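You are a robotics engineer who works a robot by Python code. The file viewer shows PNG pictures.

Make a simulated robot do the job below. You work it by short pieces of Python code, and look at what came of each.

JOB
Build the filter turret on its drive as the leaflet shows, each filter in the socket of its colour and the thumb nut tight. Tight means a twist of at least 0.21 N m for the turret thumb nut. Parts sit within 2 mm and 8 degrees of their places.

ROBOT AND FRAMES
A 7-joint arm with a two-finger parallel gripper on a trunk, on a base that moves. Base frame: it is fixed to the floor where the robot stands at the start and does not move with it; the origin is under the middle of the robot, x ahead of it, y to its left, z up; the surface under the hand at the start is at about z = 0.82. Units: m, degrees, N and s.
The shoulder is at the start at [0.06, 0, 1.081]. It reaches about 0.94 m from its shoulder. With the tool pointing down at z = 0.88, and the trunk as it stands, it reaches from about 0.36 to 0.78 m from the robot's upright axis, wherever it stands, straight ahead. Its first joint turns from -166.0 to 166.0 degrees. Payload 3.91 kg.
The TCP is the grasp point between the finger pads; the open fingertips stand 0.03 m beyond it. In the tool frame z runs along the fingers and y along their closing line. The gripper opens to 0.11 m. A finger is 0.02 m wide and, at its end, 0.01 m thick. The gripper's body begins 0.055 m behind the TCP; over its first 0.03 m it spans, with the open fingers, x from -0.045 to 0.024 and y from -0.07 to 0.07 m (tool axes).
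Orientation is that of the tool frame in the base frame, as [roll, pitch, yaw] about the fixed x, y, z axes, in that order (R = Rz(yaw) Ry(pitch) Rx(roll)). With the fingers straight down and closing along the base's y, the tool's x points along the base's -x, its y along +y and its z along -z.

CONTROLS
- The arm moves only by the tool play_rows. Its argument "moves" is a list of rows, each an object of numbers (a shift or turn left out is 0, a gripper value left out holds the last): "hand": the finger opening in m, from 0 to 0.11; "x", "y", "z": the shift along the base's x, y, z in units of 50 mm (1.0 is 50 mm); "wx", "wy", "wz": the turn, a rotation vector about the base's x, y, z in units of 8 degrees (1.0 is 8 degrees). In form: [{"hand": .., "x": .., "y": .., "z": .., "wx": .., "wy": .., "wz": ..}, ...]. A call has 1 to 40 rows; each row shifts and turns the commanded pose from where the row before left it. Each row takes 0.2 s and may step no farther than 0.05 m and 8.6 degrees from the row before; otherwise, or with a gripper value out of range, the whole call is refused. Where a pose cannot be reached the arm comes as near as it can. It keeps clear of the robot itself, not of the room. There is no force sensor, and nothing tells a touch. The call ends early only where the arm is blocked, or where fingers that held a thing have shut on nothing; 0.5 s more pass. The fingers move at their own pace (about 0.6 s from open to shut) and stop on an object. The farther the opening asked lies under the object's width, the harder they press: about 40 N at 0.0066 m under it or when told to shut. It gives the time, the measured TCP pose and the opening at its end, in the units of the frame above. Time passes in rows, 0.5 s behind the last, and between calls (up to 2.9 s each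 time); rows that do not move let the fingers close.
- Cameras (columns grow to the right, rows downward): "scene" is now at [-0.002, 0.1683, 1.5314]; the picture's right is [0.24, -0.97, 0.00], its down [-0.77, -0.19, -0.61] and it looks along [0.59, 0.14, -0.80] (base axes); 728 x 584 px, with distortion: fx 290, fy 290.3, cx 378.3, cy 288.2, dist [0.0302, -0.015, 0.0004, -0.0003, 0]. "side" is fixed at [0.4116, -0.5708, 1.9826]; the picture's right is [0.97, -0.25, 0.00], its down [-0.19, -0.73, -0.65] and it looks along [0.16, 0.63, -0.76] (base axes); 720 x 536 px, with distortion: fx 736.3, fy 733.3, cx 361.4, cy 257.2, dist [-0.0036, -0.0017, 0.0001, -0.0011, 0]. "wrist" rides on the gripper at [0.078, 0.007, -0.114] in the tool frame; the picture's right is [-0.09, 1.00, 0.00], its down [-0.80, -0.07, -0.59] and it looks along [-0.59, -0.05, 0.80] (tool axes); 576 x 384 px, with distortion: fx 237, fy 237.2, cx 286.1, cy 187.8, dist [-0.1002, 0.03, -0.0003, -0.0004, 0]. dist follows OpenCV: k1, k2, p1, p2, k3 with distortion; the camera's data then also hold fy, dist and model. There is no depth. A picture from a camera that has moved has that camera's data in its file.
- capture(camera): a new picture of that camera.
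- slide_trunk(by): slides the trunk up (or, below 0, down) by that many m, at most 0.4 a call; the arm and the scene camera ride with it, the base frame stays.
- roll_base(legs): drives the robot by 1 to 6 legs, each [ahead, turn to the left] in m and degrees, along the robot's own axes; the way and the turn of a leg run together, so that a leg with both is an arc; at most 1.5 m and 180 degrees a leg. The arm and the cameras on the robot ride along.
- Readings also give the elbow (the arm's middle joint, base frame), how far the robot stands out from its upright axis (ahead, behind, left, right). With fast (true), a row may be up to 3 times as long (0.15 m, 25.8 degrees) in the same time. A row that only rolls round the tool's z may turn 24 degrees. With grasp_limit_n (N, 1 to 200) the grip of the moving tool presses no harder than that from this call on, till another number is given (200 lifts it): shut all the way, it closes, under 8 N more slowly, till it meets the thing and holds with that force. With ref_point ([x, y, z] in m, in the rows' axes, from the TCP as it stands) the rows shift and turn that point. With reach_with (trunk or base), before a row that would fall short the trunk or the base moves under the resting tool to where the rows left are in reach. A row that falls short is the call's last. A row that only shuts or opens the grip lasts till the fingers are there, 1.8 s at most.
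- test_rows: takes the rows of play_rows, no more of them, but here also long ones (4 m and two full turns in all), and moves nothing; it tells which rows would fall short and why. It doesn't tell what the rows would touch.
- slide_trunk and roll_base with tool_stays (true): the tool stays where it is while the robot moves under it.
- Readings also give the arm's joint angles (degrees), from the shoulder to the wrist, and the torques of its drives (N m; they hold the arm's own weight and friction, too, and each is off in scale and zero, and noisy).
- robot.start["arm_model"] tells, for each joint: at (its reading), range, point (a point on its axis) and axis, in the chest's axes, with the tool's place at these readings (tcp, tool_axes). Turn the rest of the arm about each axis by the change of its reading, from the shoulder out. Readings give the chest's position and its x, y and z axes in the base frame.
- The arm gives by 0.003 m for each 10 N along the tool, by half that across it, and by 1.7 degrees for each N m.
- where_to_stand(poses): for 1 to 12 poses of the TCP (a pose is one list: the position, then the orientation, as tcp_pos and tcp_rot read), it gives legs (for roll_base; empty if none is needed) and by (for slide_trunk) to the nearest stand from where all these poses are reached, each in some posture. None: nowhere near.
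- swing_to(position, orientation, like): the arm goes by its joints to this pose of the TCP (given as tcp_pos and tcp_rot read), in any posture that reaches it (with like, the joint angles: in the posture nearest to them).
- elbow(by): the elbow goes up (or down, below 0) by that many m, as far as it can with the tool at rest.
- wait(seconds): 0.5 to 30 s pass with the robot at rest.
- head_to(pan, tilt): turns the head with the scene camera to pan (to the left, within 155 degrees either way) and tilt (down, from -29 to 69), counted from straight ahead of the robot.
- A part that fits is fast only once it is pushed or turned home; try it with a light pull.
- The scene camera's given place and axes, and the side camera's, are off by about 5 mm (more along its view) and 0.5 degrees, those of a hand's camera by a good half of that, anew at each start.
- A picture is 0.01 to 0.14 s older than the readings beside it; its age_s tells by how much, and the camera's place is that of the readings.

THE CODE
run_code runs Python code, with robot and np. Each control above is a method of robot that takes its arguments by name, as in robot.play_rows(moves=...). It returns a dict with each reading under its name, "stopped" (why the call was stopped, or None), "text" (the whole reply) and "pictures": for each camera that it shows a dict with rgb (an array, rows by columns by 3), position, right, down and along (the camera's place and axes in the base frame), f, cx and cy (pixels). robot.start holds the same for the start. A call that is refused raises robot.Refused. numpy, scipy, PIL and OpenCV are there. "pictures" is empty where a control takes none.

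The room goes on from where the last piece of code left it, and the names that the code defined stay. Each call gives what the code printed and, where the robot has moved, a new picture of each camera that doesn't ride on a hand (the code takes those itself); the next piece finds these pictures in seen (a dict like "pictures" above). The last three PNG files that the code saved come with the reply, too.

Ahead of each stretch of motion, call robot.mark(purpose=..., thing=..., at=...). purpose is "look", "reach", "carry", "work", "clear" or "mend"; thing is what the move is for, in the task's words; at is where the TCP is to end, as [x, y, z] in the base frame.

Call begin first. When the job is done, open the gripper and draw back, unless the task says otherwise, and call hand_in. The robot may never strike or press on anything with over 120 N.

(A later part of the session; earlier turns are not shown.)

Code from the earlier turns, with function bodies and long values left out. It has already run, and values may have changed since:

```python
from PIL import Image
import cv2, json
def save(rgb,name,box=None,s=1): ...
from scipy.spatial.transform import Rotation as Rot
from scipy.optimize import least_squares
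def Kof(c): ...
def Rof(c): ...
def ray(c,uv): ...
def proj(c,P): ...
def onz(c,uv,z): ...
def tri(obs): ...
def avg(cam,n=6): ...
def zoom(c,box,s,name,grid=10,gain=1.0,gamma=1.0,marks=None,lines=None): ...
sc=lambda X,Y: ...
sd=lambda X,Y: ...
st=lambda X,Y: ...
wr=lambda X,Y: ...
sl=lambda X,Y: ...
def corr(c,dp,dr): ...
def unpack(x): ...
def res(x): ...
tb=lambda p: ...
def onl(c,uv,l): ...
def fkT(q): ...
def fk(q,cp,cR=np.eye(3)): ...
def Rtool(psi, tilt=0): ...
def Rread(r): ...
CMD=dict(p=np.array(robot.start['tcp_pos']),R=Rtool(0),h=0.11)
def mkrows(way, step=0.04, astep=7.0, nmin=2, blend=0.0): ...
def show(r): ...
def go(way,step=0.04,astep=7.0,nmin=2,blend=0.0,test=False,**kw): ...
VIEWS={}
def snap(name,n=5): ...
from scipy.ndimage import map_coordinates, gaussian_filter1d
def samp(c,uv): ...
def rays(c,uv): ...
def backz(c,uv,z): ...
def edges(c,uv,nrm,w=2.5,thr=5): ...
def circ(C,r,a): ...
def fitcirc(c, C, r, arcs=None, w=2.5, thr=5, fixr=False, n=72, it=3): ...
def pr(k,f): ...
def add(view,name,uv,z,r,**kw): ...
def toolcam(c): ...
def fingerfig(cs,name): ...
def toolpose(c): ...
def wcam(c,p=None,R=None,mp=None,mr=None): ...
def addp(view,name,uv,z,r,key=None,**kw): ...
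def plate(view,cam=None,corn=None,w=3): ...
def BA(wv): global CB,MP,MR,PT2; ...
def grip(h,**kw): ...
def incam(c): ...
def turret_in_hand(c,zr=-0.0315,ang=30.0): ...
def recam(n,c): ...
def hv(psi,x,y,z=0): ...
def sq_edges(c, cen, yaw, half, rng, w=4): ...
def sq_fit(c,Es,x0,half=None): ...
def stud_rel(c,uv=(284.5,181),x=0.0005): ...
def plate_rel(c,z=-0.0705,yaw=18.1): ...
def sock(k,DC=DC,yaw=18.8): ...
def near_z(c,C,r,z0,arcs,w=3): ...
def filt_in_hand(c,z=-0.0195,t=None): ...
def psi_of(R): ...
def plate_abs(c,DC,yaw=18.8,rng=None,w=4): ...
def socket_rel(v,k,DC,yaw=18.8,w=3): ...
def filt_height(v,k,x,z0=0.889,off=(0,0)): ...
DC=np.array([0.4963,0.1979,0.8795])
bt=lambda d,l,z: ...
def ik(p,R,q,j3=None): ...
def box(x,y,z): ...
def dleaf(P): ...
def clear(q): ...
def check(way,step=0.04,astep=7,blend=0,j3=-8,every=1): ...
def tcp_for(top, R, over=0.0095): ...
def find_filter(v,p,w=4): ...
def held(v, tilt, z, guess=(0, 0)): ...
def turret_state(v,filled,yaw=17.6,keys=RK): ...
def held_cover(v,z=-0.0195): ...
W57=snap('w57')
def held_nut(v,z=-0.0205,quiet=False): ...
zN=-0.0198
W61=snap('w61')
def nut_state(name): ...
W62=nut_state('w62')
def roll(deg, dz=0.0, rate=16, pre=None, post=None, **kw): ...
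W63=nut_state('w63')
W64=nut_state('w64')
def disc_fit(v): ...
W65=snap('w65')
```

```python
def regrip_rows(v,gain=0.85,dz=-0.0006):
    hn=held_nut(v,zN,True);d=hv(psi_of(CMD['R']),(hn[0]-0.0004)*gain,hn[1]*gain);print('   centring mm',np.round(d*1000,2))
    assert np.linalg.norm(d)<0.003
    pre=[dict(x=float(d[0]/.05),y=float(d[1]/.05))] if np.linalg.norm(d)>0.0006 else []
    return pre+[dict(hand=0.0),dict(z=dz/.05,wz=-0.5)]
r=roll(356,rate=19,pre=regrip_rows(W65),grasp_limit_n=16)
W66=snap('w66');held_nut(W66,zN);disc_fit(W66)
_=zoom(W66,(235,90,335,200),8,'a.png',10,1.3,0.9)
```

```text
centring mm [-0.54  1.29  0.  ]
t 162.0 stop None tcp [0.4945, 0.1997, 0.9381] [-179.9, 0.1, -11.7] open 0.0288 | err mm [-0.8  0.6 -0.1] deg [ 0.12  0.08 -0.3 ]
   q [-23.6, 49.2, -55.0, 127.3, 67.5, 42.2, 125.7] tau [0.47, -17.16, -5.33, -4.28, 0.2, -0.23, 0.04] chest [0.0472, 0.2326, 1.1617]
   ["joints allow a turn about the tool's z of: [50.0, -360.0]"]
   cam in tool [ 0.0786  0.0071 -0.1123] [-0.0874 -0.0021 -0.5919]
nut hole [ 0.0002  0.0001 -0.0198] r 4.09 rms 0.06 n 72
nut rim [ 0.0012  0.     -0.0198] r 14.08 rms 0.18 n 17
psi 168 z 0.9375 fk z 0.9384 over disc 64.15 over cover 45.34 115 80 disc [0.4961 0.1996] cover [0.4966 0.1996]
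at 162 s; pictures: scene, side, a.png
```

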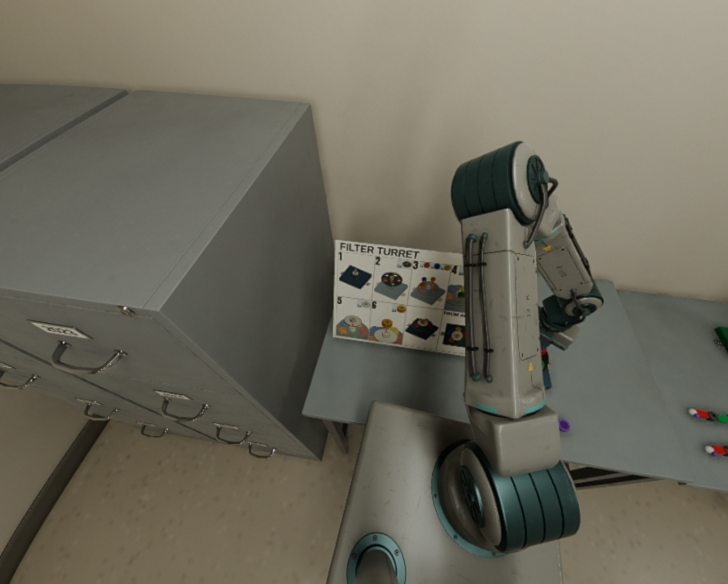

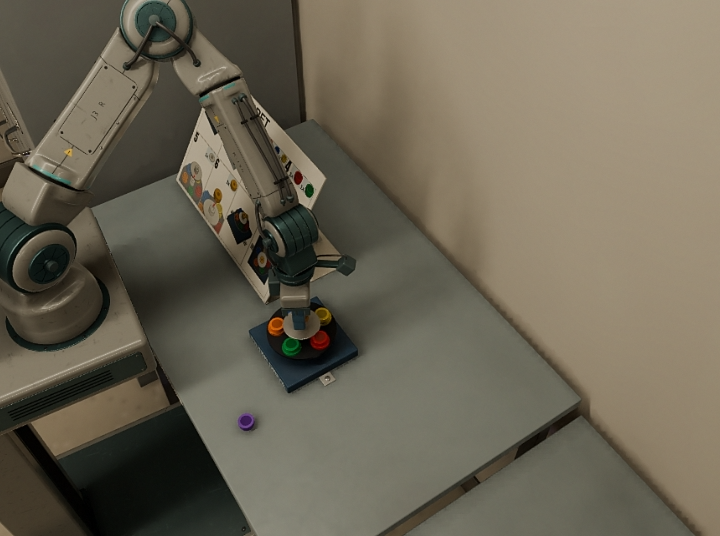

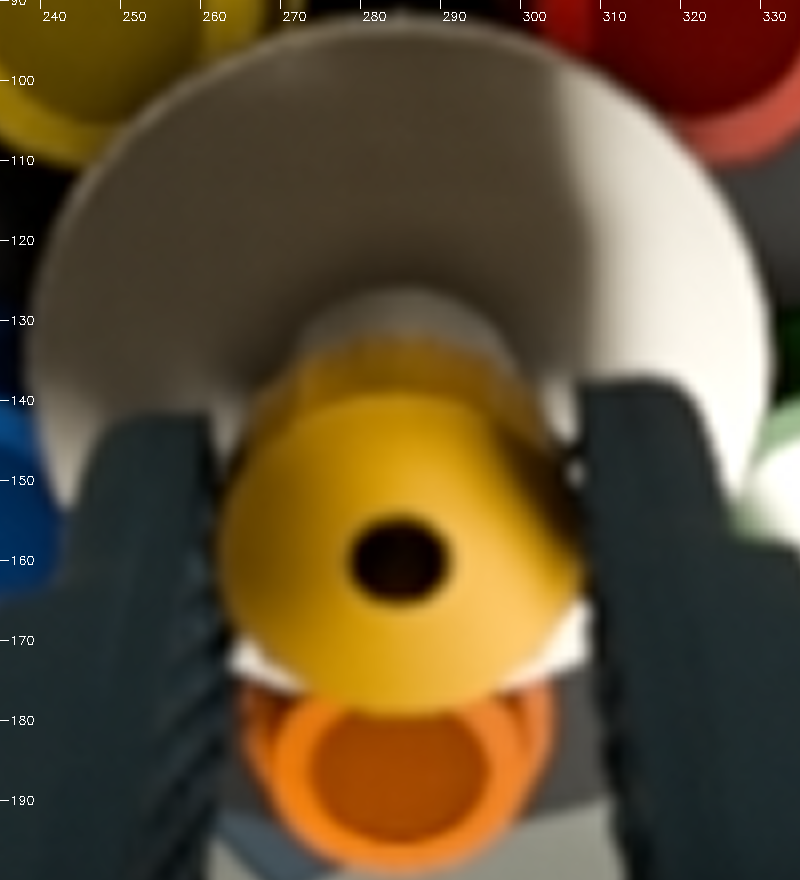

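```python
r=roll(-360,rate=23,pre=[dict(hand=0.038,z=-0.012),dict()])
W67=snap('w67');held_nut(W67,zN);disc_fit(W67)
r=roll(356,rate=19,pre=regrip_rows(W67))
W68=snap('w68');held_nut(W68,zN);disc_fit(W68)
_=zoom(W68,(235,90,335,200),8,'a.png',10,1.3,0.9)
```

```text
t 166.4 stop None tcp [0.4948, 0.1988, 0.9386] [179.9, 0.0, -11.0] open 0.0378 | err mm [-0.5 -0.3  1. ] deg [-0.1   0.02  0.4 ]
   q [42.3, 35.5, 24.4, 127.2, -36.3, 24.1, -142.9] tau [0.03, -16.18, 2.49, -3.74, 0.03, 0.04, 0.07] chest [0.0475, 0.2325, 1.1615]
   ["joints allow a turn about the tool's z of: [360.0, -60.0]"]
   cam in tool [ 0.079   0.0063 -0.1126] [-0.0878 -0.0007 -0.5921]
nut hole [ 0.0011  0.0006 -0.0198] r 4.07 rms 0.06 n 72
nut rim [ 0.0013  0.0006 -0.0198] r 14.91 rms 0.29 n 33
psi 169 z 0.9381 fk z 0.9384 over disc 64.30 over cover 45.03 118 84 disc [0.4957 0.1987] cover [0.496  0.1986]
   centring mm [-0.68 -0.35  0.  ]
t 171.8 stop None tcp [0.4945, 0.1989, 0.9382] [180.0, 0.0, -11.5] open 0.0286 | err mm [-0.1  0.1  1.2] deg [-0.   0.  -0.1]
   q [-23.9, 49.6, -55.3, 127.3, 68.0, 42.4, 125.2] tau [-1.53, -17.29, -5.2, -3.07, 0.09, 0.82, 0.05] chest [0.0478, 0.2322, 1.1614]
   ["joints allow a turn about the tool's z of: [50.0, -360.0]"]
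   cam in tool [ 0.0802  0.0056 -0.1118] [-0.0865 -0.0011 -0.5924]
nut hole [ 0.0007  0.0001 -0.0198] r 4.11 rms 0.10 n 72
nut rim [ 0.0018  0.0001 -0.0198] r 14.17 rms 0.21 n 16
psi 169 z 0.9373 fk z 0.9376 over disc 62.87 over cover 43.94 121 82 disc [0.4961 0.1995] cover [0.4964 0.1996]
at 172 s; pictures: scene, side, a.png
```

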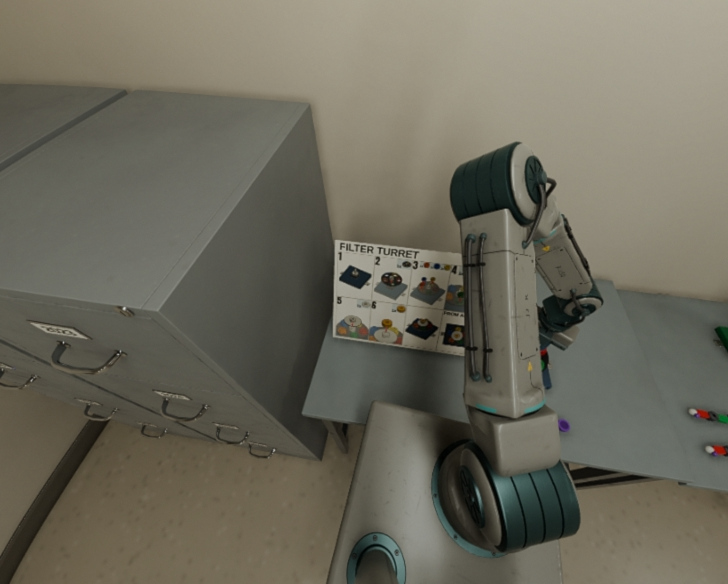

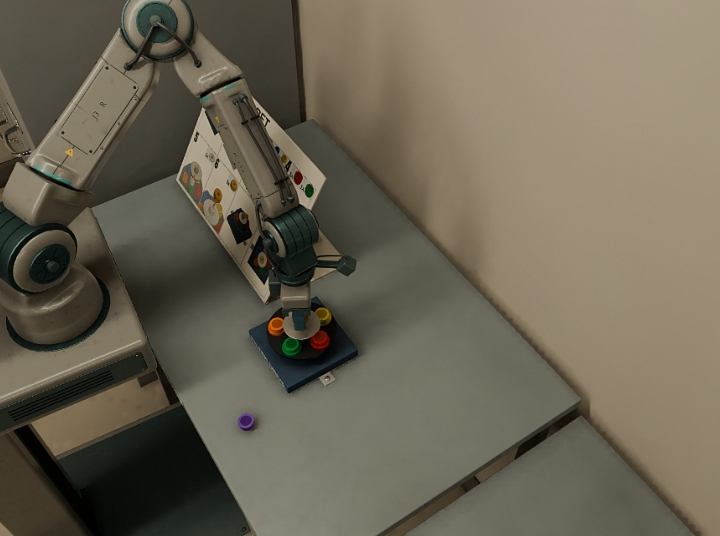

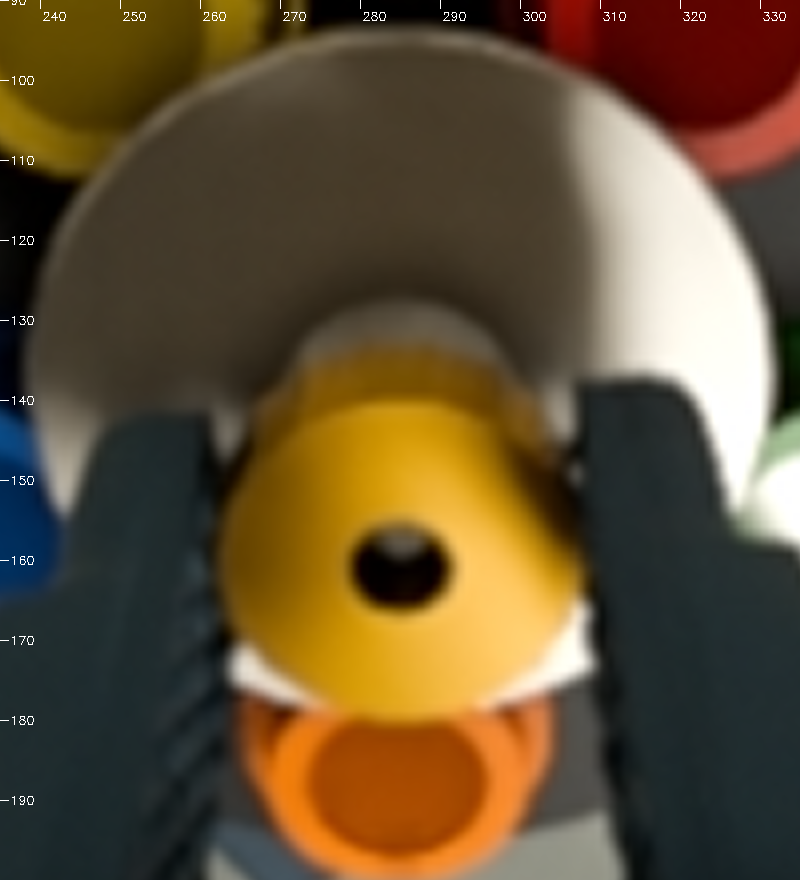

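```python
r=roll(-360,rate=23,pre=[dict(hand=0.038,z=-0.014),dict()])
W69=snap('w69');held_nut(W69,zN);disc_fit(W69)
r=roll(356,rate=19,pre=regrip_rows(W69,gain=0.6),grasp_limit_n=10)
W70=snap('w70');held_nut(W70,zN);disc_fit(W70)
_=zoom(W70,(235,90,335,200),8,'a.png',10,1.3,0.9)
```

```text
t 176.2 stop None tcp [0.4944, 0.1985, 0.9384] [179.8, 0.0, -11.2] open 0.0377 | err mm [-0.2 -0.3  2.1] deg [-0.2   0.04  0.2 ]
   q [41.7, 35.3, 23.6, 127.3, -35.5, 23.7, -143.5] tau [0.24, -16.28, 2.8, -3.26, -0.09, 0.05, 0.07] chest [0.0475, 0.2324, 1.1611]
   ["joints allow a turn about the tool's z of: [360.0, -60.0]"]
   cam in tool [ 0.0792  0.0068 -0.1118] [-0.0893  0.0025 -0.5925]
nut hole [ 0.0006 -0.0004 -0.0198] r 4.11 rms 0.06 n 72
nut rim [ 0.0008 -0.0003 -0.0198] r 14.90 rms 0.28 n 31
psi 169 z 0.9375 fk z 0.9383 over disc 63.24 over cover 43.93 116 86 disc [0.4955 0.1993] cover [0.4959 0.1993]
   centring mm [-0.08  0.25  0.  ]
t 181.6 stop None tcp [0.4952, 0.1979, 0.9361] [-179.9, -0.3, -11.4] open 0.0286 | err mm [ 0.6 -0.9  0.4] deg [ 0.04 -0.31  0.  ]
   q [-23.8, 49.8, -55.3, 127.6, 69.2, 42.3, 124.1] tau [-0.63, -15.91, -4.77, -1.55, -0.18, 0.58, 0.1] chest [0.0478, 0.2325, 1.1619]
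   ["joints allow a turn about the tool's z of: [50.0, -360.0]"]
   cam in tool [ 0.0793  0.0068 -0.112 ] [-0.0892 -0.0002 -0.5913]
nut hole [ 0.0005  0.     -0.0198] r 4.19 rms 0.16 n 67
nut rim [ 0.0036  0.0002 -0.0198] r 13.08 rms 0.37 n 11
psi 169 z 0.9353 fk z 0.9360 over disc 62.00 over cover 43.00 116 82 disc [0.4969 0.198 ] cover [0.4973 0.1981]
at 182 s; pictures: scene, side, a.png
```

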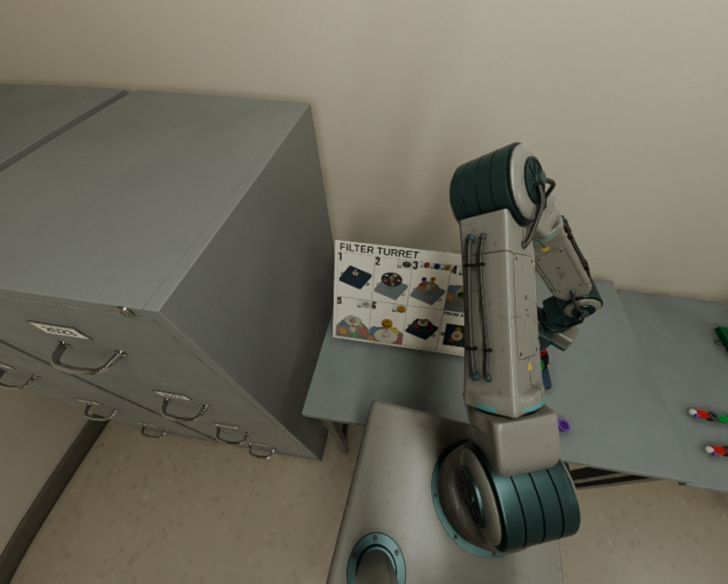

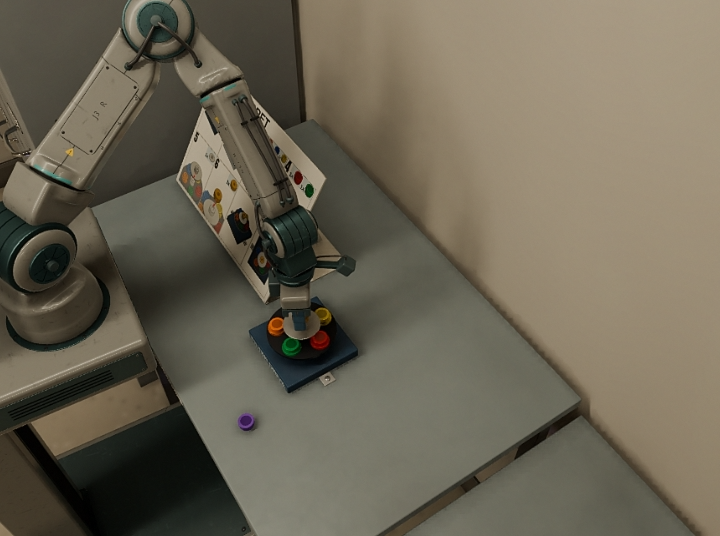

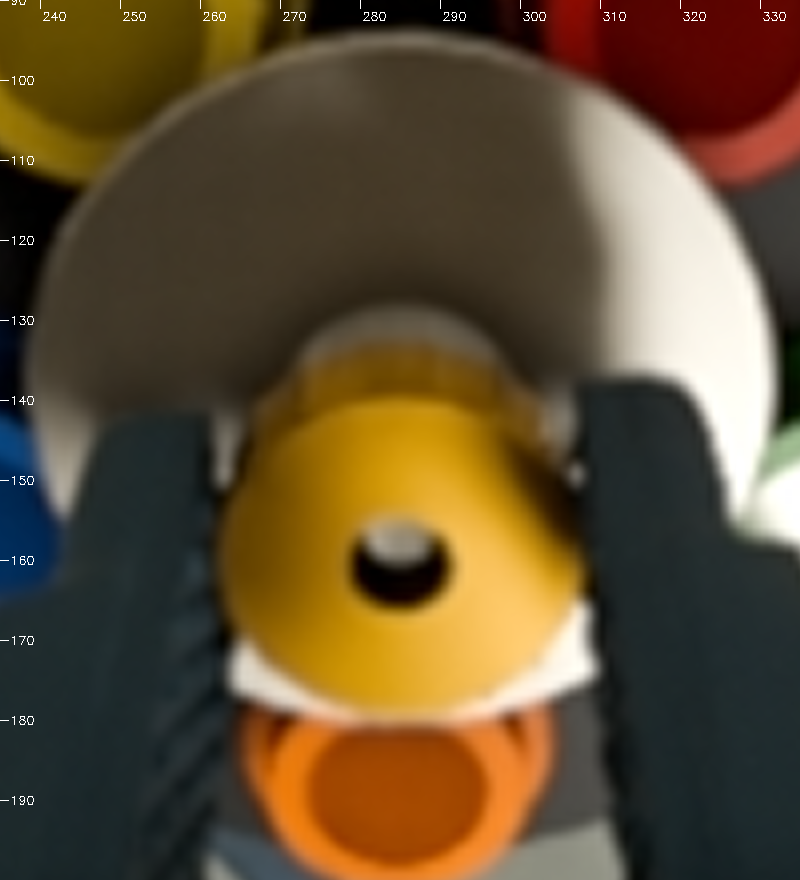

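```python
r=roll(-360,rate=23,pre=[dict(hand=0.038,z=-0.012),dict()])
W71=snap('w71');held_nut(W71,zN);disc_fit(W71)
vs=[W71]
for i in range(3):
    r=roll(116 if i==0 else 120,rate=17,pre=regrip_rows(W71,gain=0.6) if i==0 else None)
    v=snap('w72_%d'%i);held_nut(v,zN);disc_fit(v);vs.append(v)
    if r['joint torques'][6]>0.15 or r['stopped']: break
Image.fromarray(np.hstack([zoom(v,(255,120,315,190),7,None,10,1.3,0.9) for v in vs])).save('a.png')
```

```text
t 186.1 stop None tcp [0.4949, 0.1981, 0.936] [179.8, 0.0, -11.1] open 0.0376 | err mm [ 0.3 -0.7  0.9] deg [-0.2   0.04  0.3 ]
   q [41.3, 35.6, 23.2, 127.3, -35.8, 23.4, -143.1] tau [-0.03, -16.5, 2.25, -3.62, -0.01, 0.07, 0.1] chest [0.0475, 0.2324, 1.1618]
   ["joints allow a turn about the tool's z of: [360.0, -60.0]"]
   cam in tool [ 0.0789  0.0062 -0.1123] [-0.0903  0.001  -0.5913]
nut hole [ 0.0001 -0.     -0.0198] r 4.15 rms 0.10 n 72
nut rim [-0.0002  0.     -0.0198] r 14.93 rms 0.22 n 30
psi 169 z 0.9353 fk z 0.9358 over disc 62.01 over cover 42.80 113 86 disc [0.4968 0.1986] cover [0.4972 0.1985]
   centring mm [ 0.16 -0.02  0.  ]
t 189.1 stop None tcp [0.4957, 0.1975, 0.9346] [-179.7, 0.3, -131.5] open 0.0295 | err mm [ 1.1 -1.3  0.1] deg [ 0.03 -0.42 -0.1 ]
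   q [17.5, 33.2, -4.7, 127.5, 8.0, 19.1, -63.3] tau [-0.37, -16.76, 0.51, -2.25, 0.16, 0.65, 0.12] chest [0.0477, 0.2323, 1.1614]
   ["joints allow a turn about the tool's z of: [290.0, -180.0]"]
   cam in tool [ 0.0769  0.0078 -0.1136] [-0.0898  0.0002 -0.5929]
nut hole [ 0.0026 -0.0001 -0.0198] r 4.26 rms 0.09 n 72
nut rim [ 0.0067 -0.0002 -0.0198] r 11.98 rms 0.29 n 15
psi 48 z 0.9347 fk z 0.9363 over disc 61.48 over cover 42.63 121 91 disc [0.4966 0.1984] cover [0.4978 0.1986]
t 191.2 stop None tcp [0.4962, 0.1983, 0.936] [-179.9, -0.1, 108.5] open 0.0295 | err mm [ 1.6 -0.5  1.5] deg [ 0.06  0.13 -0.1 ]
   q [-6.3, 38.3, -32.7, 127.1, 46.9, 27.3, 21.8] tau [0.98, -15.48, -2.35, -2.0, -0.16, 0.3, 0.14] chest [0.0476, 0.2328, 1.162]
   ["joints allow a turn about the tool's z of: [170.0, -300.0]"]
   cam in tool [ 0.0788  0.0072 -0.1117] [-0.0883 -0.0002 -0.5918]
nut hole [ 0.0023  0.0001 -0.0198] r 4.21 rms 0.04 n 72
nut rim [ 0.0016  0.0001 -0.0198] r 15.16 rms 0.18 n 23
psi -72 z 0.9350 fk z 0.9353 over disc 61.32 over cover 43.11 121 91 disc [0.4961 0.1984] cover [0.4971 0.1974]
t 193.4 stop None tcp [0.4938, 0.198, 0.9352] [180.0, -0.1, -10.9] open 0.0293 | err mm [-0.8 -0.8  0.7] deg [-0.02 -0.1   0.5 ]
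   q [-23.7, 49.9, -55.1, 127.4, 68.6, 42.4, 124.2] tau [-0.52, -16.77, -5.44, -2.51, 0.18, 0.06, 0.17] chest [0.0474, 0.2326, 1.162]
   ["joints allow a turn about the tool's z of: [50.0, -360.0]"]
   cam in tool [ 0.0791  0.0065 -0.113 ] [-0.0876 -0.0005 -0.5914]
nut hole [ 0.0001  0.     -0.0198] r 4.19 rms 0.19 n 72
nut rim [ 0.004  -0.     -0.0198] r 12.47 rms 0.34 n 13
psi 169 z 0.9348 fk z 0.9352 over disc 61.56 over cover 42.67 114 91 disc [0.4959 0.1981] cover [0.4963 0.1981]
at 193 s; pictures: scene, side, a.png
```

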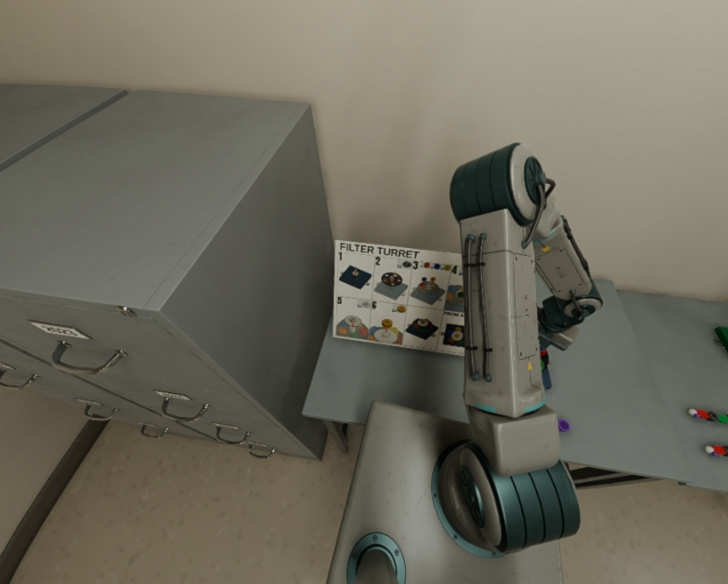

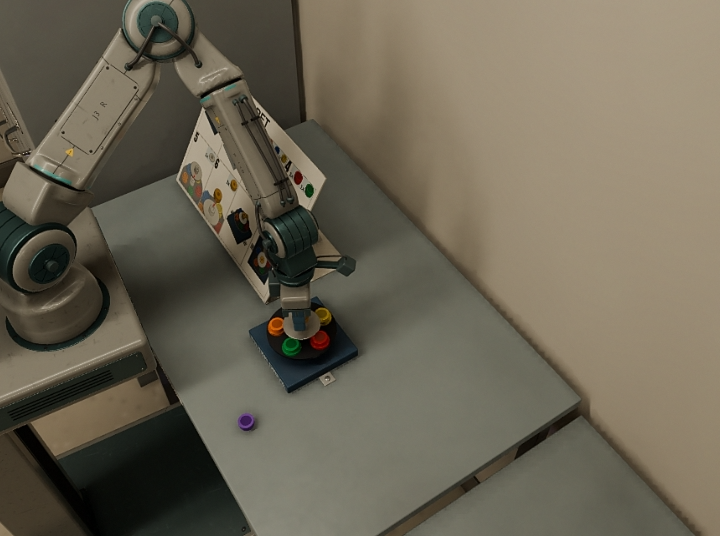

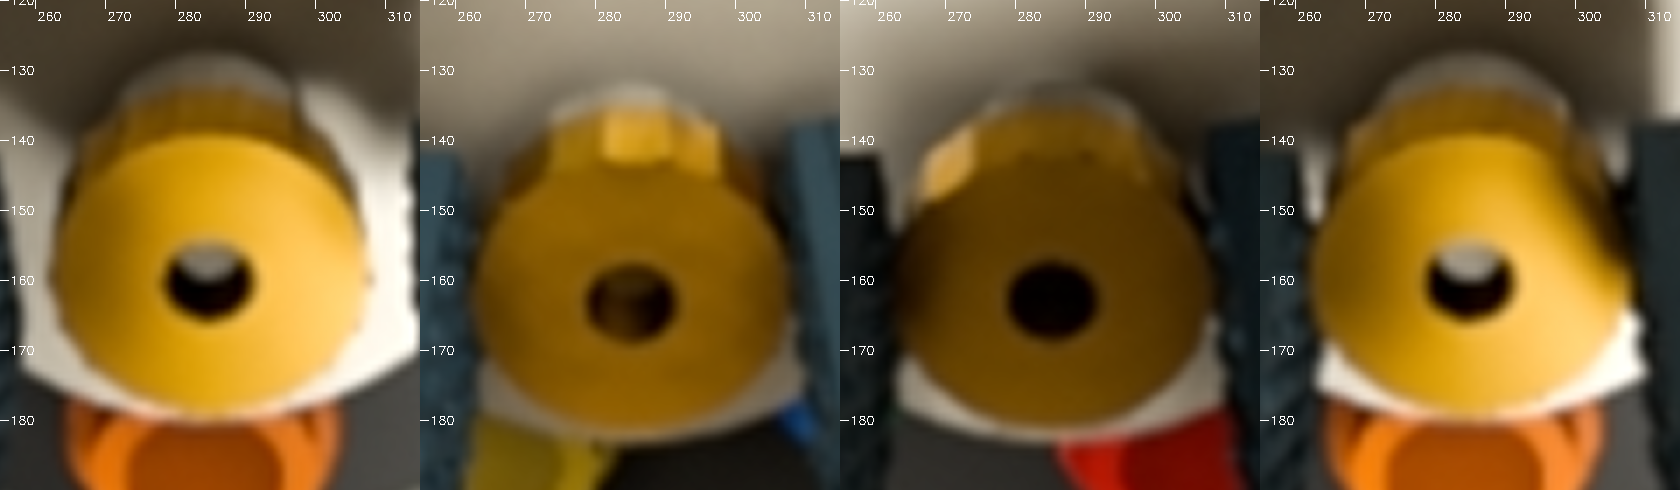

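```python
r=roll(12,rate=4,pre=[dict(hand=0.0),dict()],grasp_limit_n=22)
W73=snap('w73');held_nut(W73,zN);disc_fit(W73)
Image.fromarray(np.hstack([zoom(v,(255,120,315,190),10,None,10,1.3,0.9) for v in (vs[-1],W73)])).save('a.png')
```

```text
t 195.1 stop None tcp [0.4937, 0.1982, 0.9352] [-179.9, -0.1, -23.3] open 0.0291 | err mm [-0.9 -0.6  0.7] deg [ 0.05 -0.13  0.1 ]
   q [-25.1, 51.4, -57.2, 127.5, 70.3, 44.3, 135.2] tau [-0.09, -15.83, -5.88, -2.55, 0.11, 0.07, 0.11] chest [0.0476, 0.2327, 1.1616]
   ["joints allow a turn about the tool's z of: [40.0, -360.0]"]
   cam in tool [ 0.0795  0.0054 -0.1128] [-0.0861  0.0021 -0.5925]
nut hole [-0.0001  0.     -0.0198] r 4.28 rms 0.24 n 72
nut rim [-0.0016  0.0001 -0.0198] r 15.86 rms 0.21 n 22
psi 157 z 0.9348 fk z 0.9358 over disc 61.56 over cover 42.64 116 89 disc [0.4963 0.1984] cover [0.4968 0.1985]
at 195 s; pictures: scene, side, a.png
```

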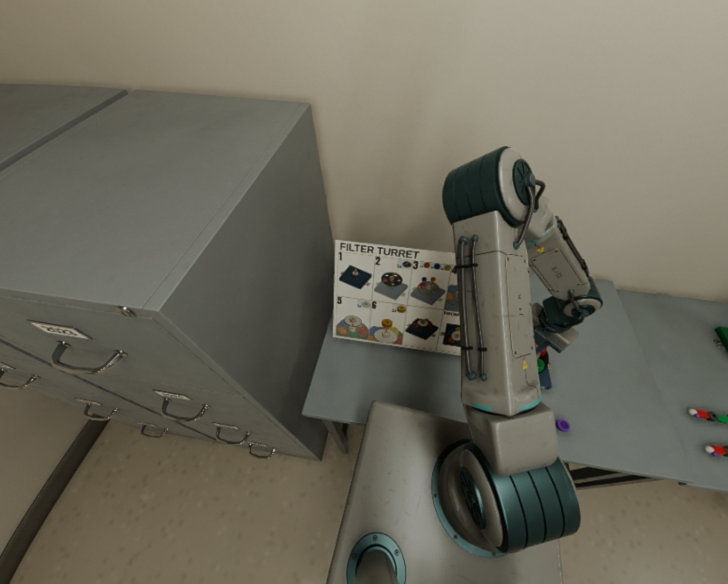

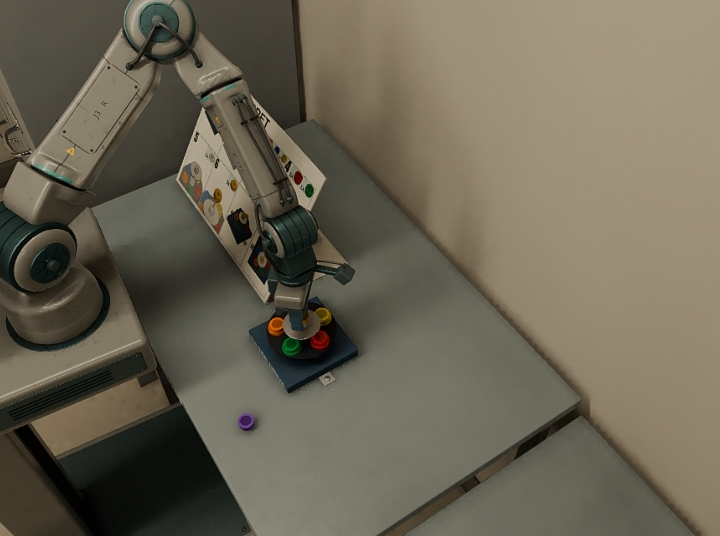

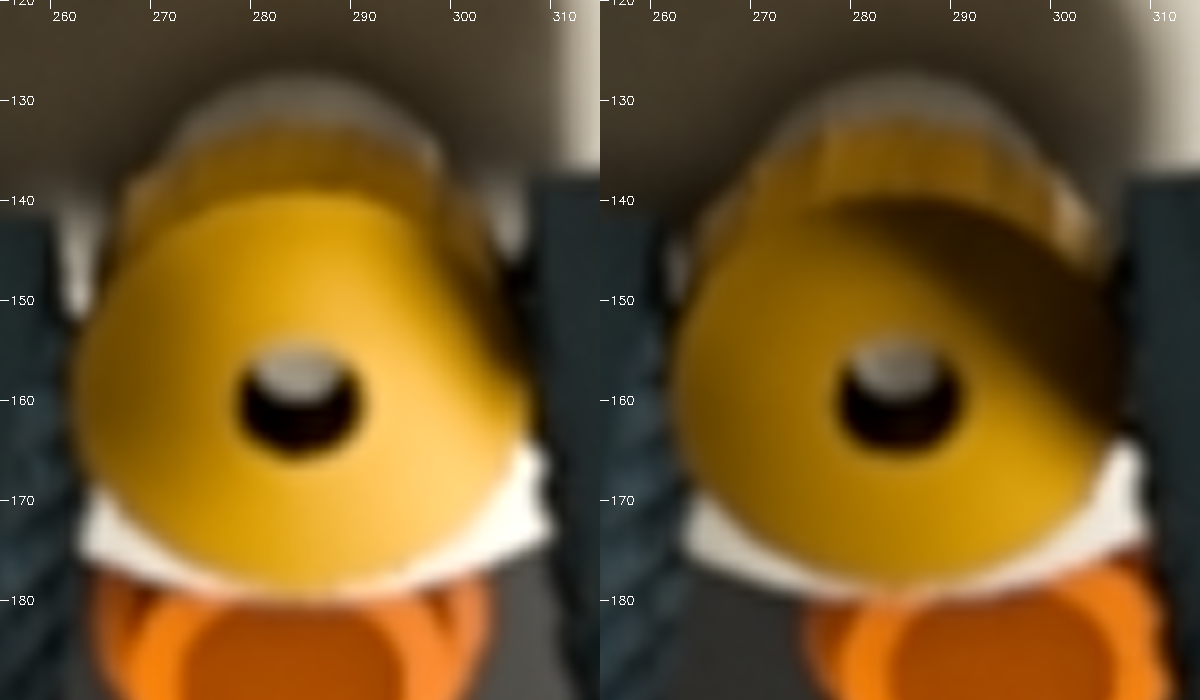

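```python
W73b=snap('w73b',20)
def unwrap(v,ang=np.arange(-60,60.01,0.25)):
    t=incam(v);C=held_nut(v,zN,True);a=np.radians(180+ang)
    rows=[samp(t,proj(t,circ(C-[0,0,h],0.0149,a))) for h in np.linspace(0.0,0.011,45)]
    return np.array(rows)
def facet(v):
    ang=np.arange(-60,60.01,0.25);U=unwrap(v);s=np.log(U[10:33,:,:2].mean((0,2))+5);g=np.abs(gaussian_filter1d(s,4,order=1)-gaussian_filter1d(s,30,order=1));m=np.abs(ang)<=45
    g=np.sqrt(g);z=((g[m]-g[m].mean())*np.exp(2j*np.pi*ang[m]/22.5)).sum();return np.angle(z)/2/np.pi*22.5,abs(z)/g[m].sum()
names=['w61','w62','w63','w64','w65','w66','w67','w68','w69','w70','w71','w72_0','w72_1','w72_2','w73b'];ims=[]
for n in names:
    v=VIEWS[n];f,q=facet(v);psi=psi_of(toolpose(v)[1]);print(n,'psi %.1f'%psi,'facet edge in hand %.1f (q %.2f)'%(f,q),'abs %.1f'%((f+psi)%22.5),'open',v['open'])
    U=unwrap(v)[...,:2].mean(2);U=np.log(U+5);U=U-gaussian_filter1d(U,40,axis=1);im=np.clip(128+U*900,0,255).astype(np.uint8);im=cv2.resize(im,(1200,60));cv2.putText(im,n,(2,14),0,0.5,255,1);im[-2:]=0;ims.append(im)
Image.fromarray(np.vstack(ims)).save('a.png')
```

```text
cam in tool [ 0.0795  0.0054 -0.1128] [-0.0861  0.0021 -0.5925]
w61 psi 155.1 facet edge in hand -9.3 (q 0.11) abs 10.8 open 0.0287
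w62 psi 155.1 facet edge in hand -11.0 (q 0.11) abs 9.1 open 0.0287
w63 psi 2.0 facet edge in hand 8.5 (q 0.07) abs 10.6 open 0.0283
w64 psi 168.4 facet edge in hand -10.9 (q 0.04) abs 0.1 open 0.0283
w65 psi 169.1 facet edge in hand 9.7 (q 0.03) abs 21.2 open 0.0382
w66 psi 168.3 facet edge in hand -1.9 (q 0.01) abs 8.9 open 0.0288
w67 psi 169.0 facet edge in hand 6.6 (q 0.07) abs 18.1 open 0.0378
w68 psi 168.5 facet edge in hand 8.1 (q 0.05) abs 19.1 open 0.0286
w69 psi 168.7 facet edge in hand 5.9 (q 0.06) abs 17.1 open 0.0377
w70 psi 168.5 facet edge in hand 6.7 (q 0.08) abs 17.7 open 0.0286
w71 psi 168.8 facet edge in hand 6.7 (q 0.11) abs 18.0 open 0.0376
w72_0 psi 48.4 facet edge in hand 3.3 (q 0.11) abs 6.8 open 0.0295
w72_1 psi -71.5 facet edge in hand 0.1 (q 0.06) abs 18.6 open 0.0295
w72_2 psi 169.1 facet edge in hand 2.9 (q 0.08) abs 14.4 open 0.0293
w73b psi 156.7 facet edge in hand -6.9 (q 0.03) abs 14.9 open 0.0291
at 195 s; pictures: a.png
```

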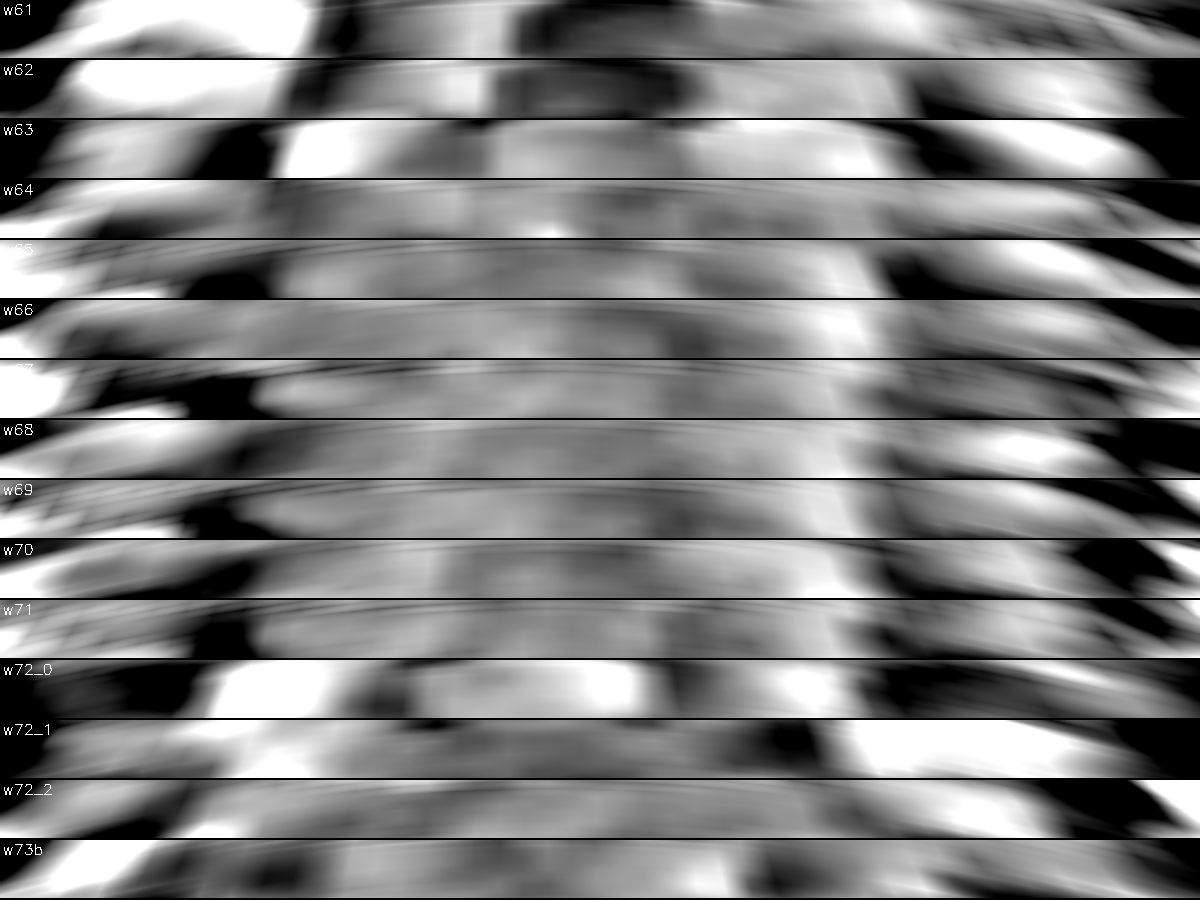

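```python
r=roll(8,rate=4,pre=[dict(hand=0.0),dict()],grasp_limit_n=200)
W74=snap('w74',20);held_nut(W74,zN);disc_fit(W74)
def facetfig(names,fn='a.png'):
    ims=[]
    for n in names:
        v=VIEWS[n];U=unwrap(v)[...,:2].mean(2);U=np.log(U+5);s=U[10:33].mean(0);g=np.abs(gaussian_filter1d(s,4,order=1)-gaussian_filter1d(s,30,order=1));ang=np.arange(-60,60.01,0.25);psi=psi_of(toolpose(v)[1])
        pk=[i for i in range(60,421) if g[i]==g[max(0,i-24):i+25].max()];print(n,'psi %.1f'%psi,[(float(ang[i]),round(float((ang[i]+psi)%20),1),int(g[i]*1000)) for i in pk])
        U=U-gaussian_filter1d(U,40,axis=1);im=np.clip(128+U*700,0,255).astype(np.uint8);im=cv2.resize(im,(1200,90));cv2.putText(im,n,(2,14),0,0.5,255,1);im[-2:]=0;ims.append(im)
    Image.fromarray(np.vstack(ims)).save(fn)
facetfig(['w62','w73b','w74'])
Image.fromarray(np.hstack([zoom(v,(255,120,315,190),10,None,10,1.3,0.9) for v in (W73b,W74)])).save('b.png')
```

```text
t 196.6 stop None tcp [0.4936, 0.1985, 0.9352] [-180.0, 0.1, -30.9] open 0.0284 | err mm [-1.  -0.3  0.7] deg [0.05 0.09 0.5 ]
   q [-25.8, 52.1, -58.0, 127.5, 70.9, 45.1, 142.7] tau [-0.51, -16.0, -5.39, -2.65, 0.12, 0.27, 0.2] chest [0.0475, 0.2326, 1.1616]
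   ["joints allow a turn about the tool's z of: [30.0, -360.0]"]
   cam in tool [ 0.0787  0.0054 -0.1132] [-0.0877  0.0006 -0.5888]
nut hole [-0.0003  0.0001 -0.0198] r 4.30 rms 0.17 n 67
nut rim [-0.001  -0.     -0.0198] r 15.33 rms 0.18 n 21
psi 149 z 0.9349 fk z 0.9357 over disc 61.51 over cover 42.47 123 92 disc [0.496  0.1983] cover [0.4965 0.1985]
w62 psi 155.1 [(-41.5, 13.6, 2), (-31.75, 3.3, 14), (-11.0, 4.1, 12), (9.75, 4.8, 7), (30.25, 5.3, 10)]
w73b psi 156.7 [(-27.0, 9.7, 6), (-16.5, 0.2, 2), (-6.5, 10.2, 1), (14.0, 10.7, 9), (33.5, 10.2, 5)]
w74 psi 149.1 [(-39.75, 9.3, 5), (-18.25, 10.8, 6), (2.0, 11.1, 3), (22.75, 11.8, 6), (32.5, 1.6, 3), (44.0, 13.1, 4)]
at 197 s; pictures: scene, side, a.png, b.png
```

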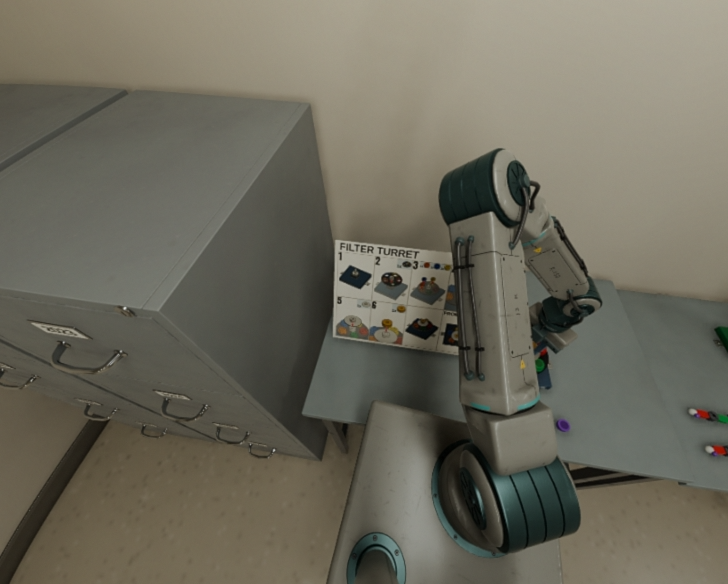

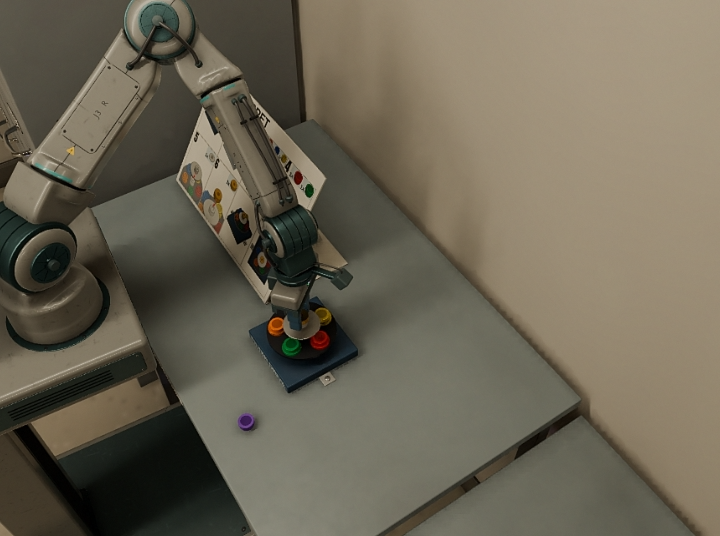

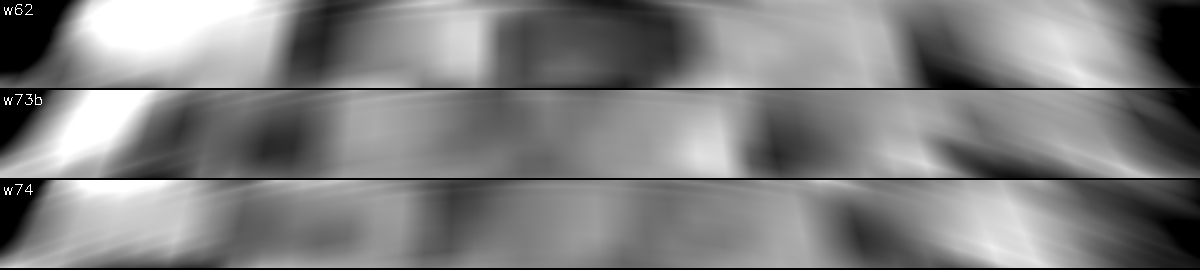

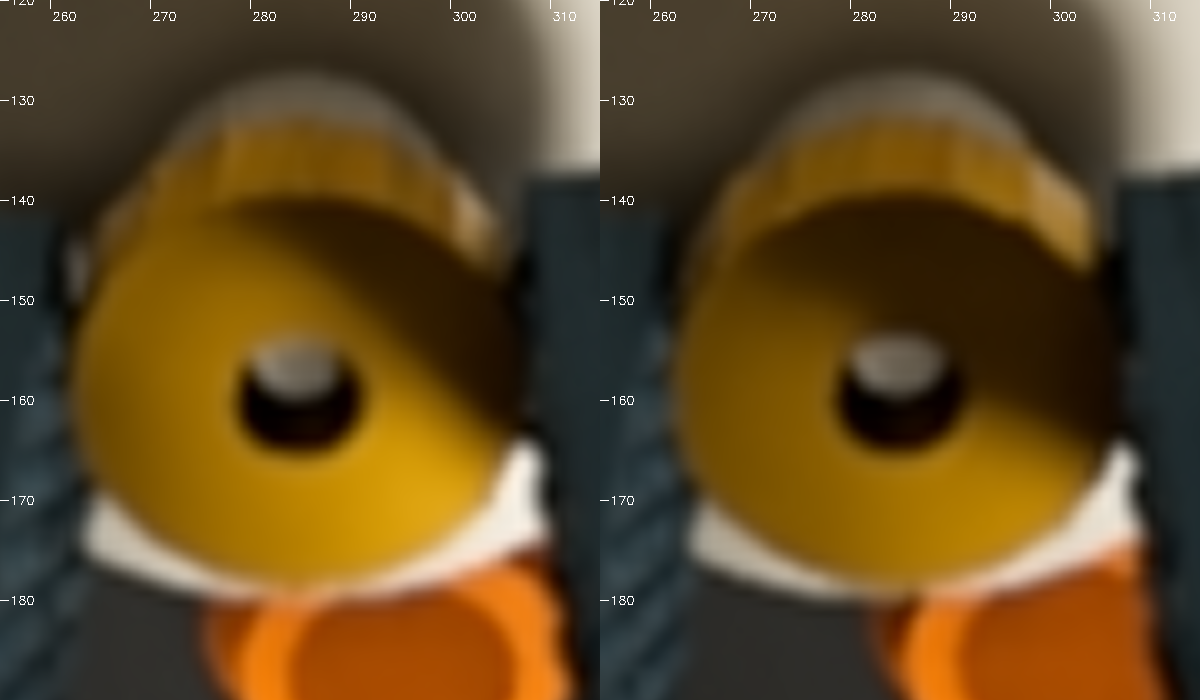

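```python
def nudge(deg,d=(0,0,0),**kw):
    r=robot.play_rows(moves=[dict(wz=-deg/8,x=d[0]/.05,y=d[1]/.05,z=d[2]/.05)],**kw)
    CMD['R']=Rot.from_euler('z',-deg,degrees=True).as_matrix()@CMD['R'];CMD['p']=CMD['p']+np.array(d);show(r);return r
r=nudge(0.5)
W75=snap('w75',20);facetfig(['w74','w75'])
def shift_between(a,b):
    A_,B_=[np.log(unwrap(VIEWS[n])[10:33,:,:2].mean((0,2))+5) for n in (a,b)];A_,B_=[gaussian_filter1d(s,4,order=1)-gaussian_filter1d(s,30,order=1) for s in (A_,B_)]
    ks=np.arange(-38,39);cc=np.array([(A_[80:400]*B_[80+k:400+k]).sum() for k in ks]);j=np.argmax(cc[1:-1])+1
    print('nut moved in the hand by',0.25*(ks[j]+0.5*(cc[j-1]-cc[j+1])/(cc[j-1]-2*cc[j]+cc[j+1])),'deg')
shift_between('w74','w75')
```

```text
t 197.0 stop None tcp [0.4936, 0.1985, 0.9352] [-180.0, -0.1, -31.2] open 0.0284 | err mm [-1.  -0.3  0.7] deg [-0.05 -0.09  0.7 ]
   q [-25.8, 52.1, -58.0, 127.5, 71.0, 45.1, 143.0] tau [-0.48, -16.13, -5.78, -2.59, 0.22, 0.27, 0.21] chest [0.0475, 0.2326, 1.1616]
   cam in tool [ 0.0796  0.0059 -0.1136] [-0.0884 -0.0001 -0.5915]
w74 psi 149.1 [(-39.75, 9.3, 5), (-18.25, 10.8, 6), (2.0, 11.1, 3), (22.75, 11.8, 6), (32.5, 1.6, 3), (44.0, 13.1, 4)]
w75 psi 148.8 [(-38.0, 10.8, 4), (-18.0, 10.8, 6), (22.25, 11.0, 5), (30.75, 19.5, 3), (43.75, 12.5, 4)]
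nut moved in the hand by -0.031207456783109384 deg
at 197 s; pictures: scene, side, a.png
```

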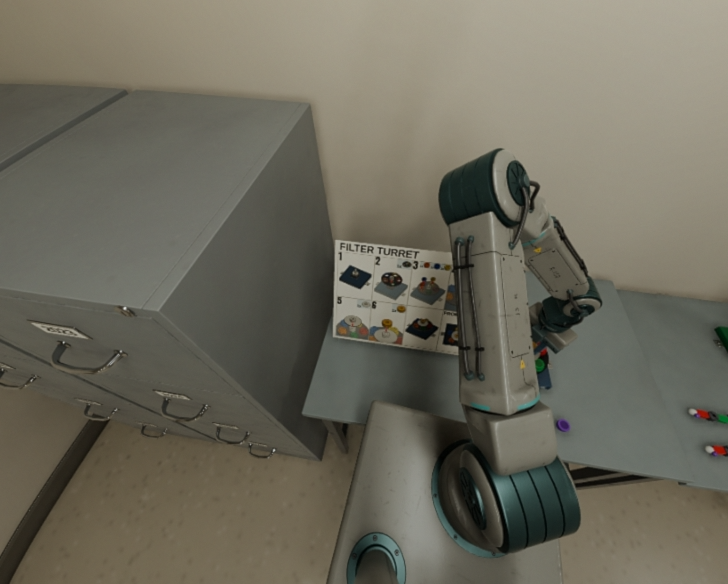

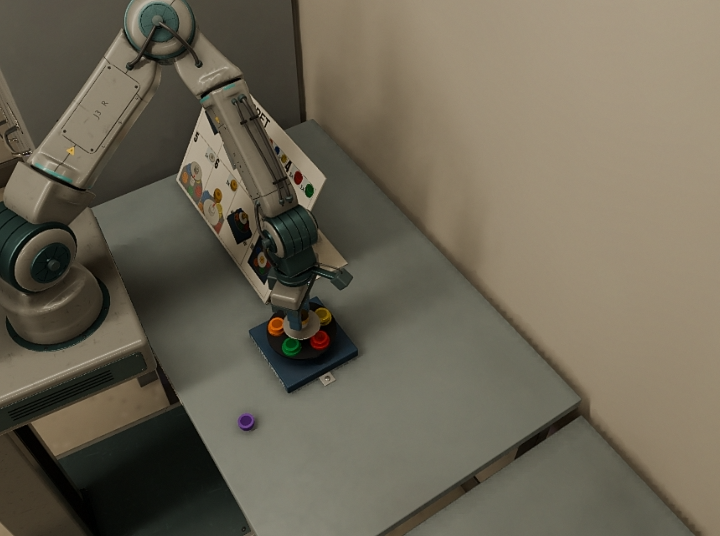

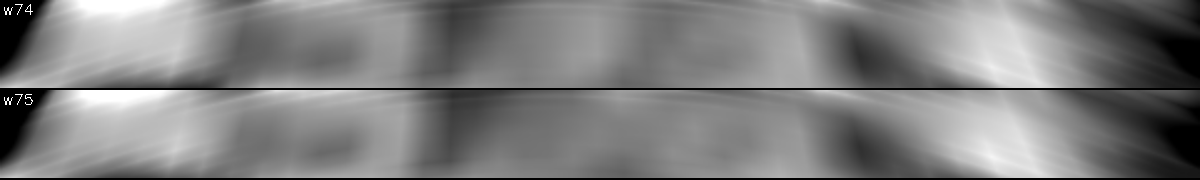

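```python
def rot_between(a,b,z,r0,r1,arc,init=0.0,C=(0,0)):
    ta,tb_=incam(VIEWS[a]),incam(VIEWS[b]);an=np.radians(180+np.arange(-arc,arc,0.5));rr=np.arange(r0,r1,0.0005)
    P=np.vstack([circ([C[0],C[1],z],q,an) for q in rr]);Ia=samp(ta,proj(ta,P))
    def f(x):
        Q=Rot.from_euler('z',x[0],degrees=True).apply(P)+[x[1]*.001,x[2]*.001,0];return (samp(tb_,proj(tb_,Q))*x[3]-Ia).ravel()
    return least_squares(f,[init,0,0,1],loss='soft_l1',f_scale=4,diff_step=None,x_scale=[.1,.1,.1,.01]).x
print('w74->w75 world turn in hand',rot_between('w74','w75',-0.047,0.036,0.062,85,0.1))
print('w73->w74 world turn in hand',rot_between('w73b','w74',-0.047,0.036,0.062,80,7.6))
a,b_=[gaussian_filter1d(np.log(unwrap(VIEWS[n])[10:33,:,:2].mean((0,2))+5),3,order=1) for n in ('w74','w75')]
ang=np.arange(-60,60.01,0.25)
for e in (-39,-18,22.5,44):
    m=np.abs(ang-e)<3.1;print(e,[round(float(-np.polyfit(ang[m],s[m],2)[1]/2/np.polyfit(ang[m],s[m],2)[0]),2) for s in (a,b_)])
d=dict(rgb=128+6*(W75['rgb']-W74['rgb']));_=zoom(d,(190,40,390,215),6,'a.png',20)
```

```text
w74->w75 world turn in hand [ 0.3454 -0.0032  0.008   0.999 ]
w73->w74 world turn in hand [ 7.7683 -0.1499  0.2908  1.0029]
-39 [-39.18, -37.92]
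-18 [-17.94, -17.79]
22.5 [22.75, 22.44]
44 [45.25, 45.35]
at 197 s; pictures: a.png
```

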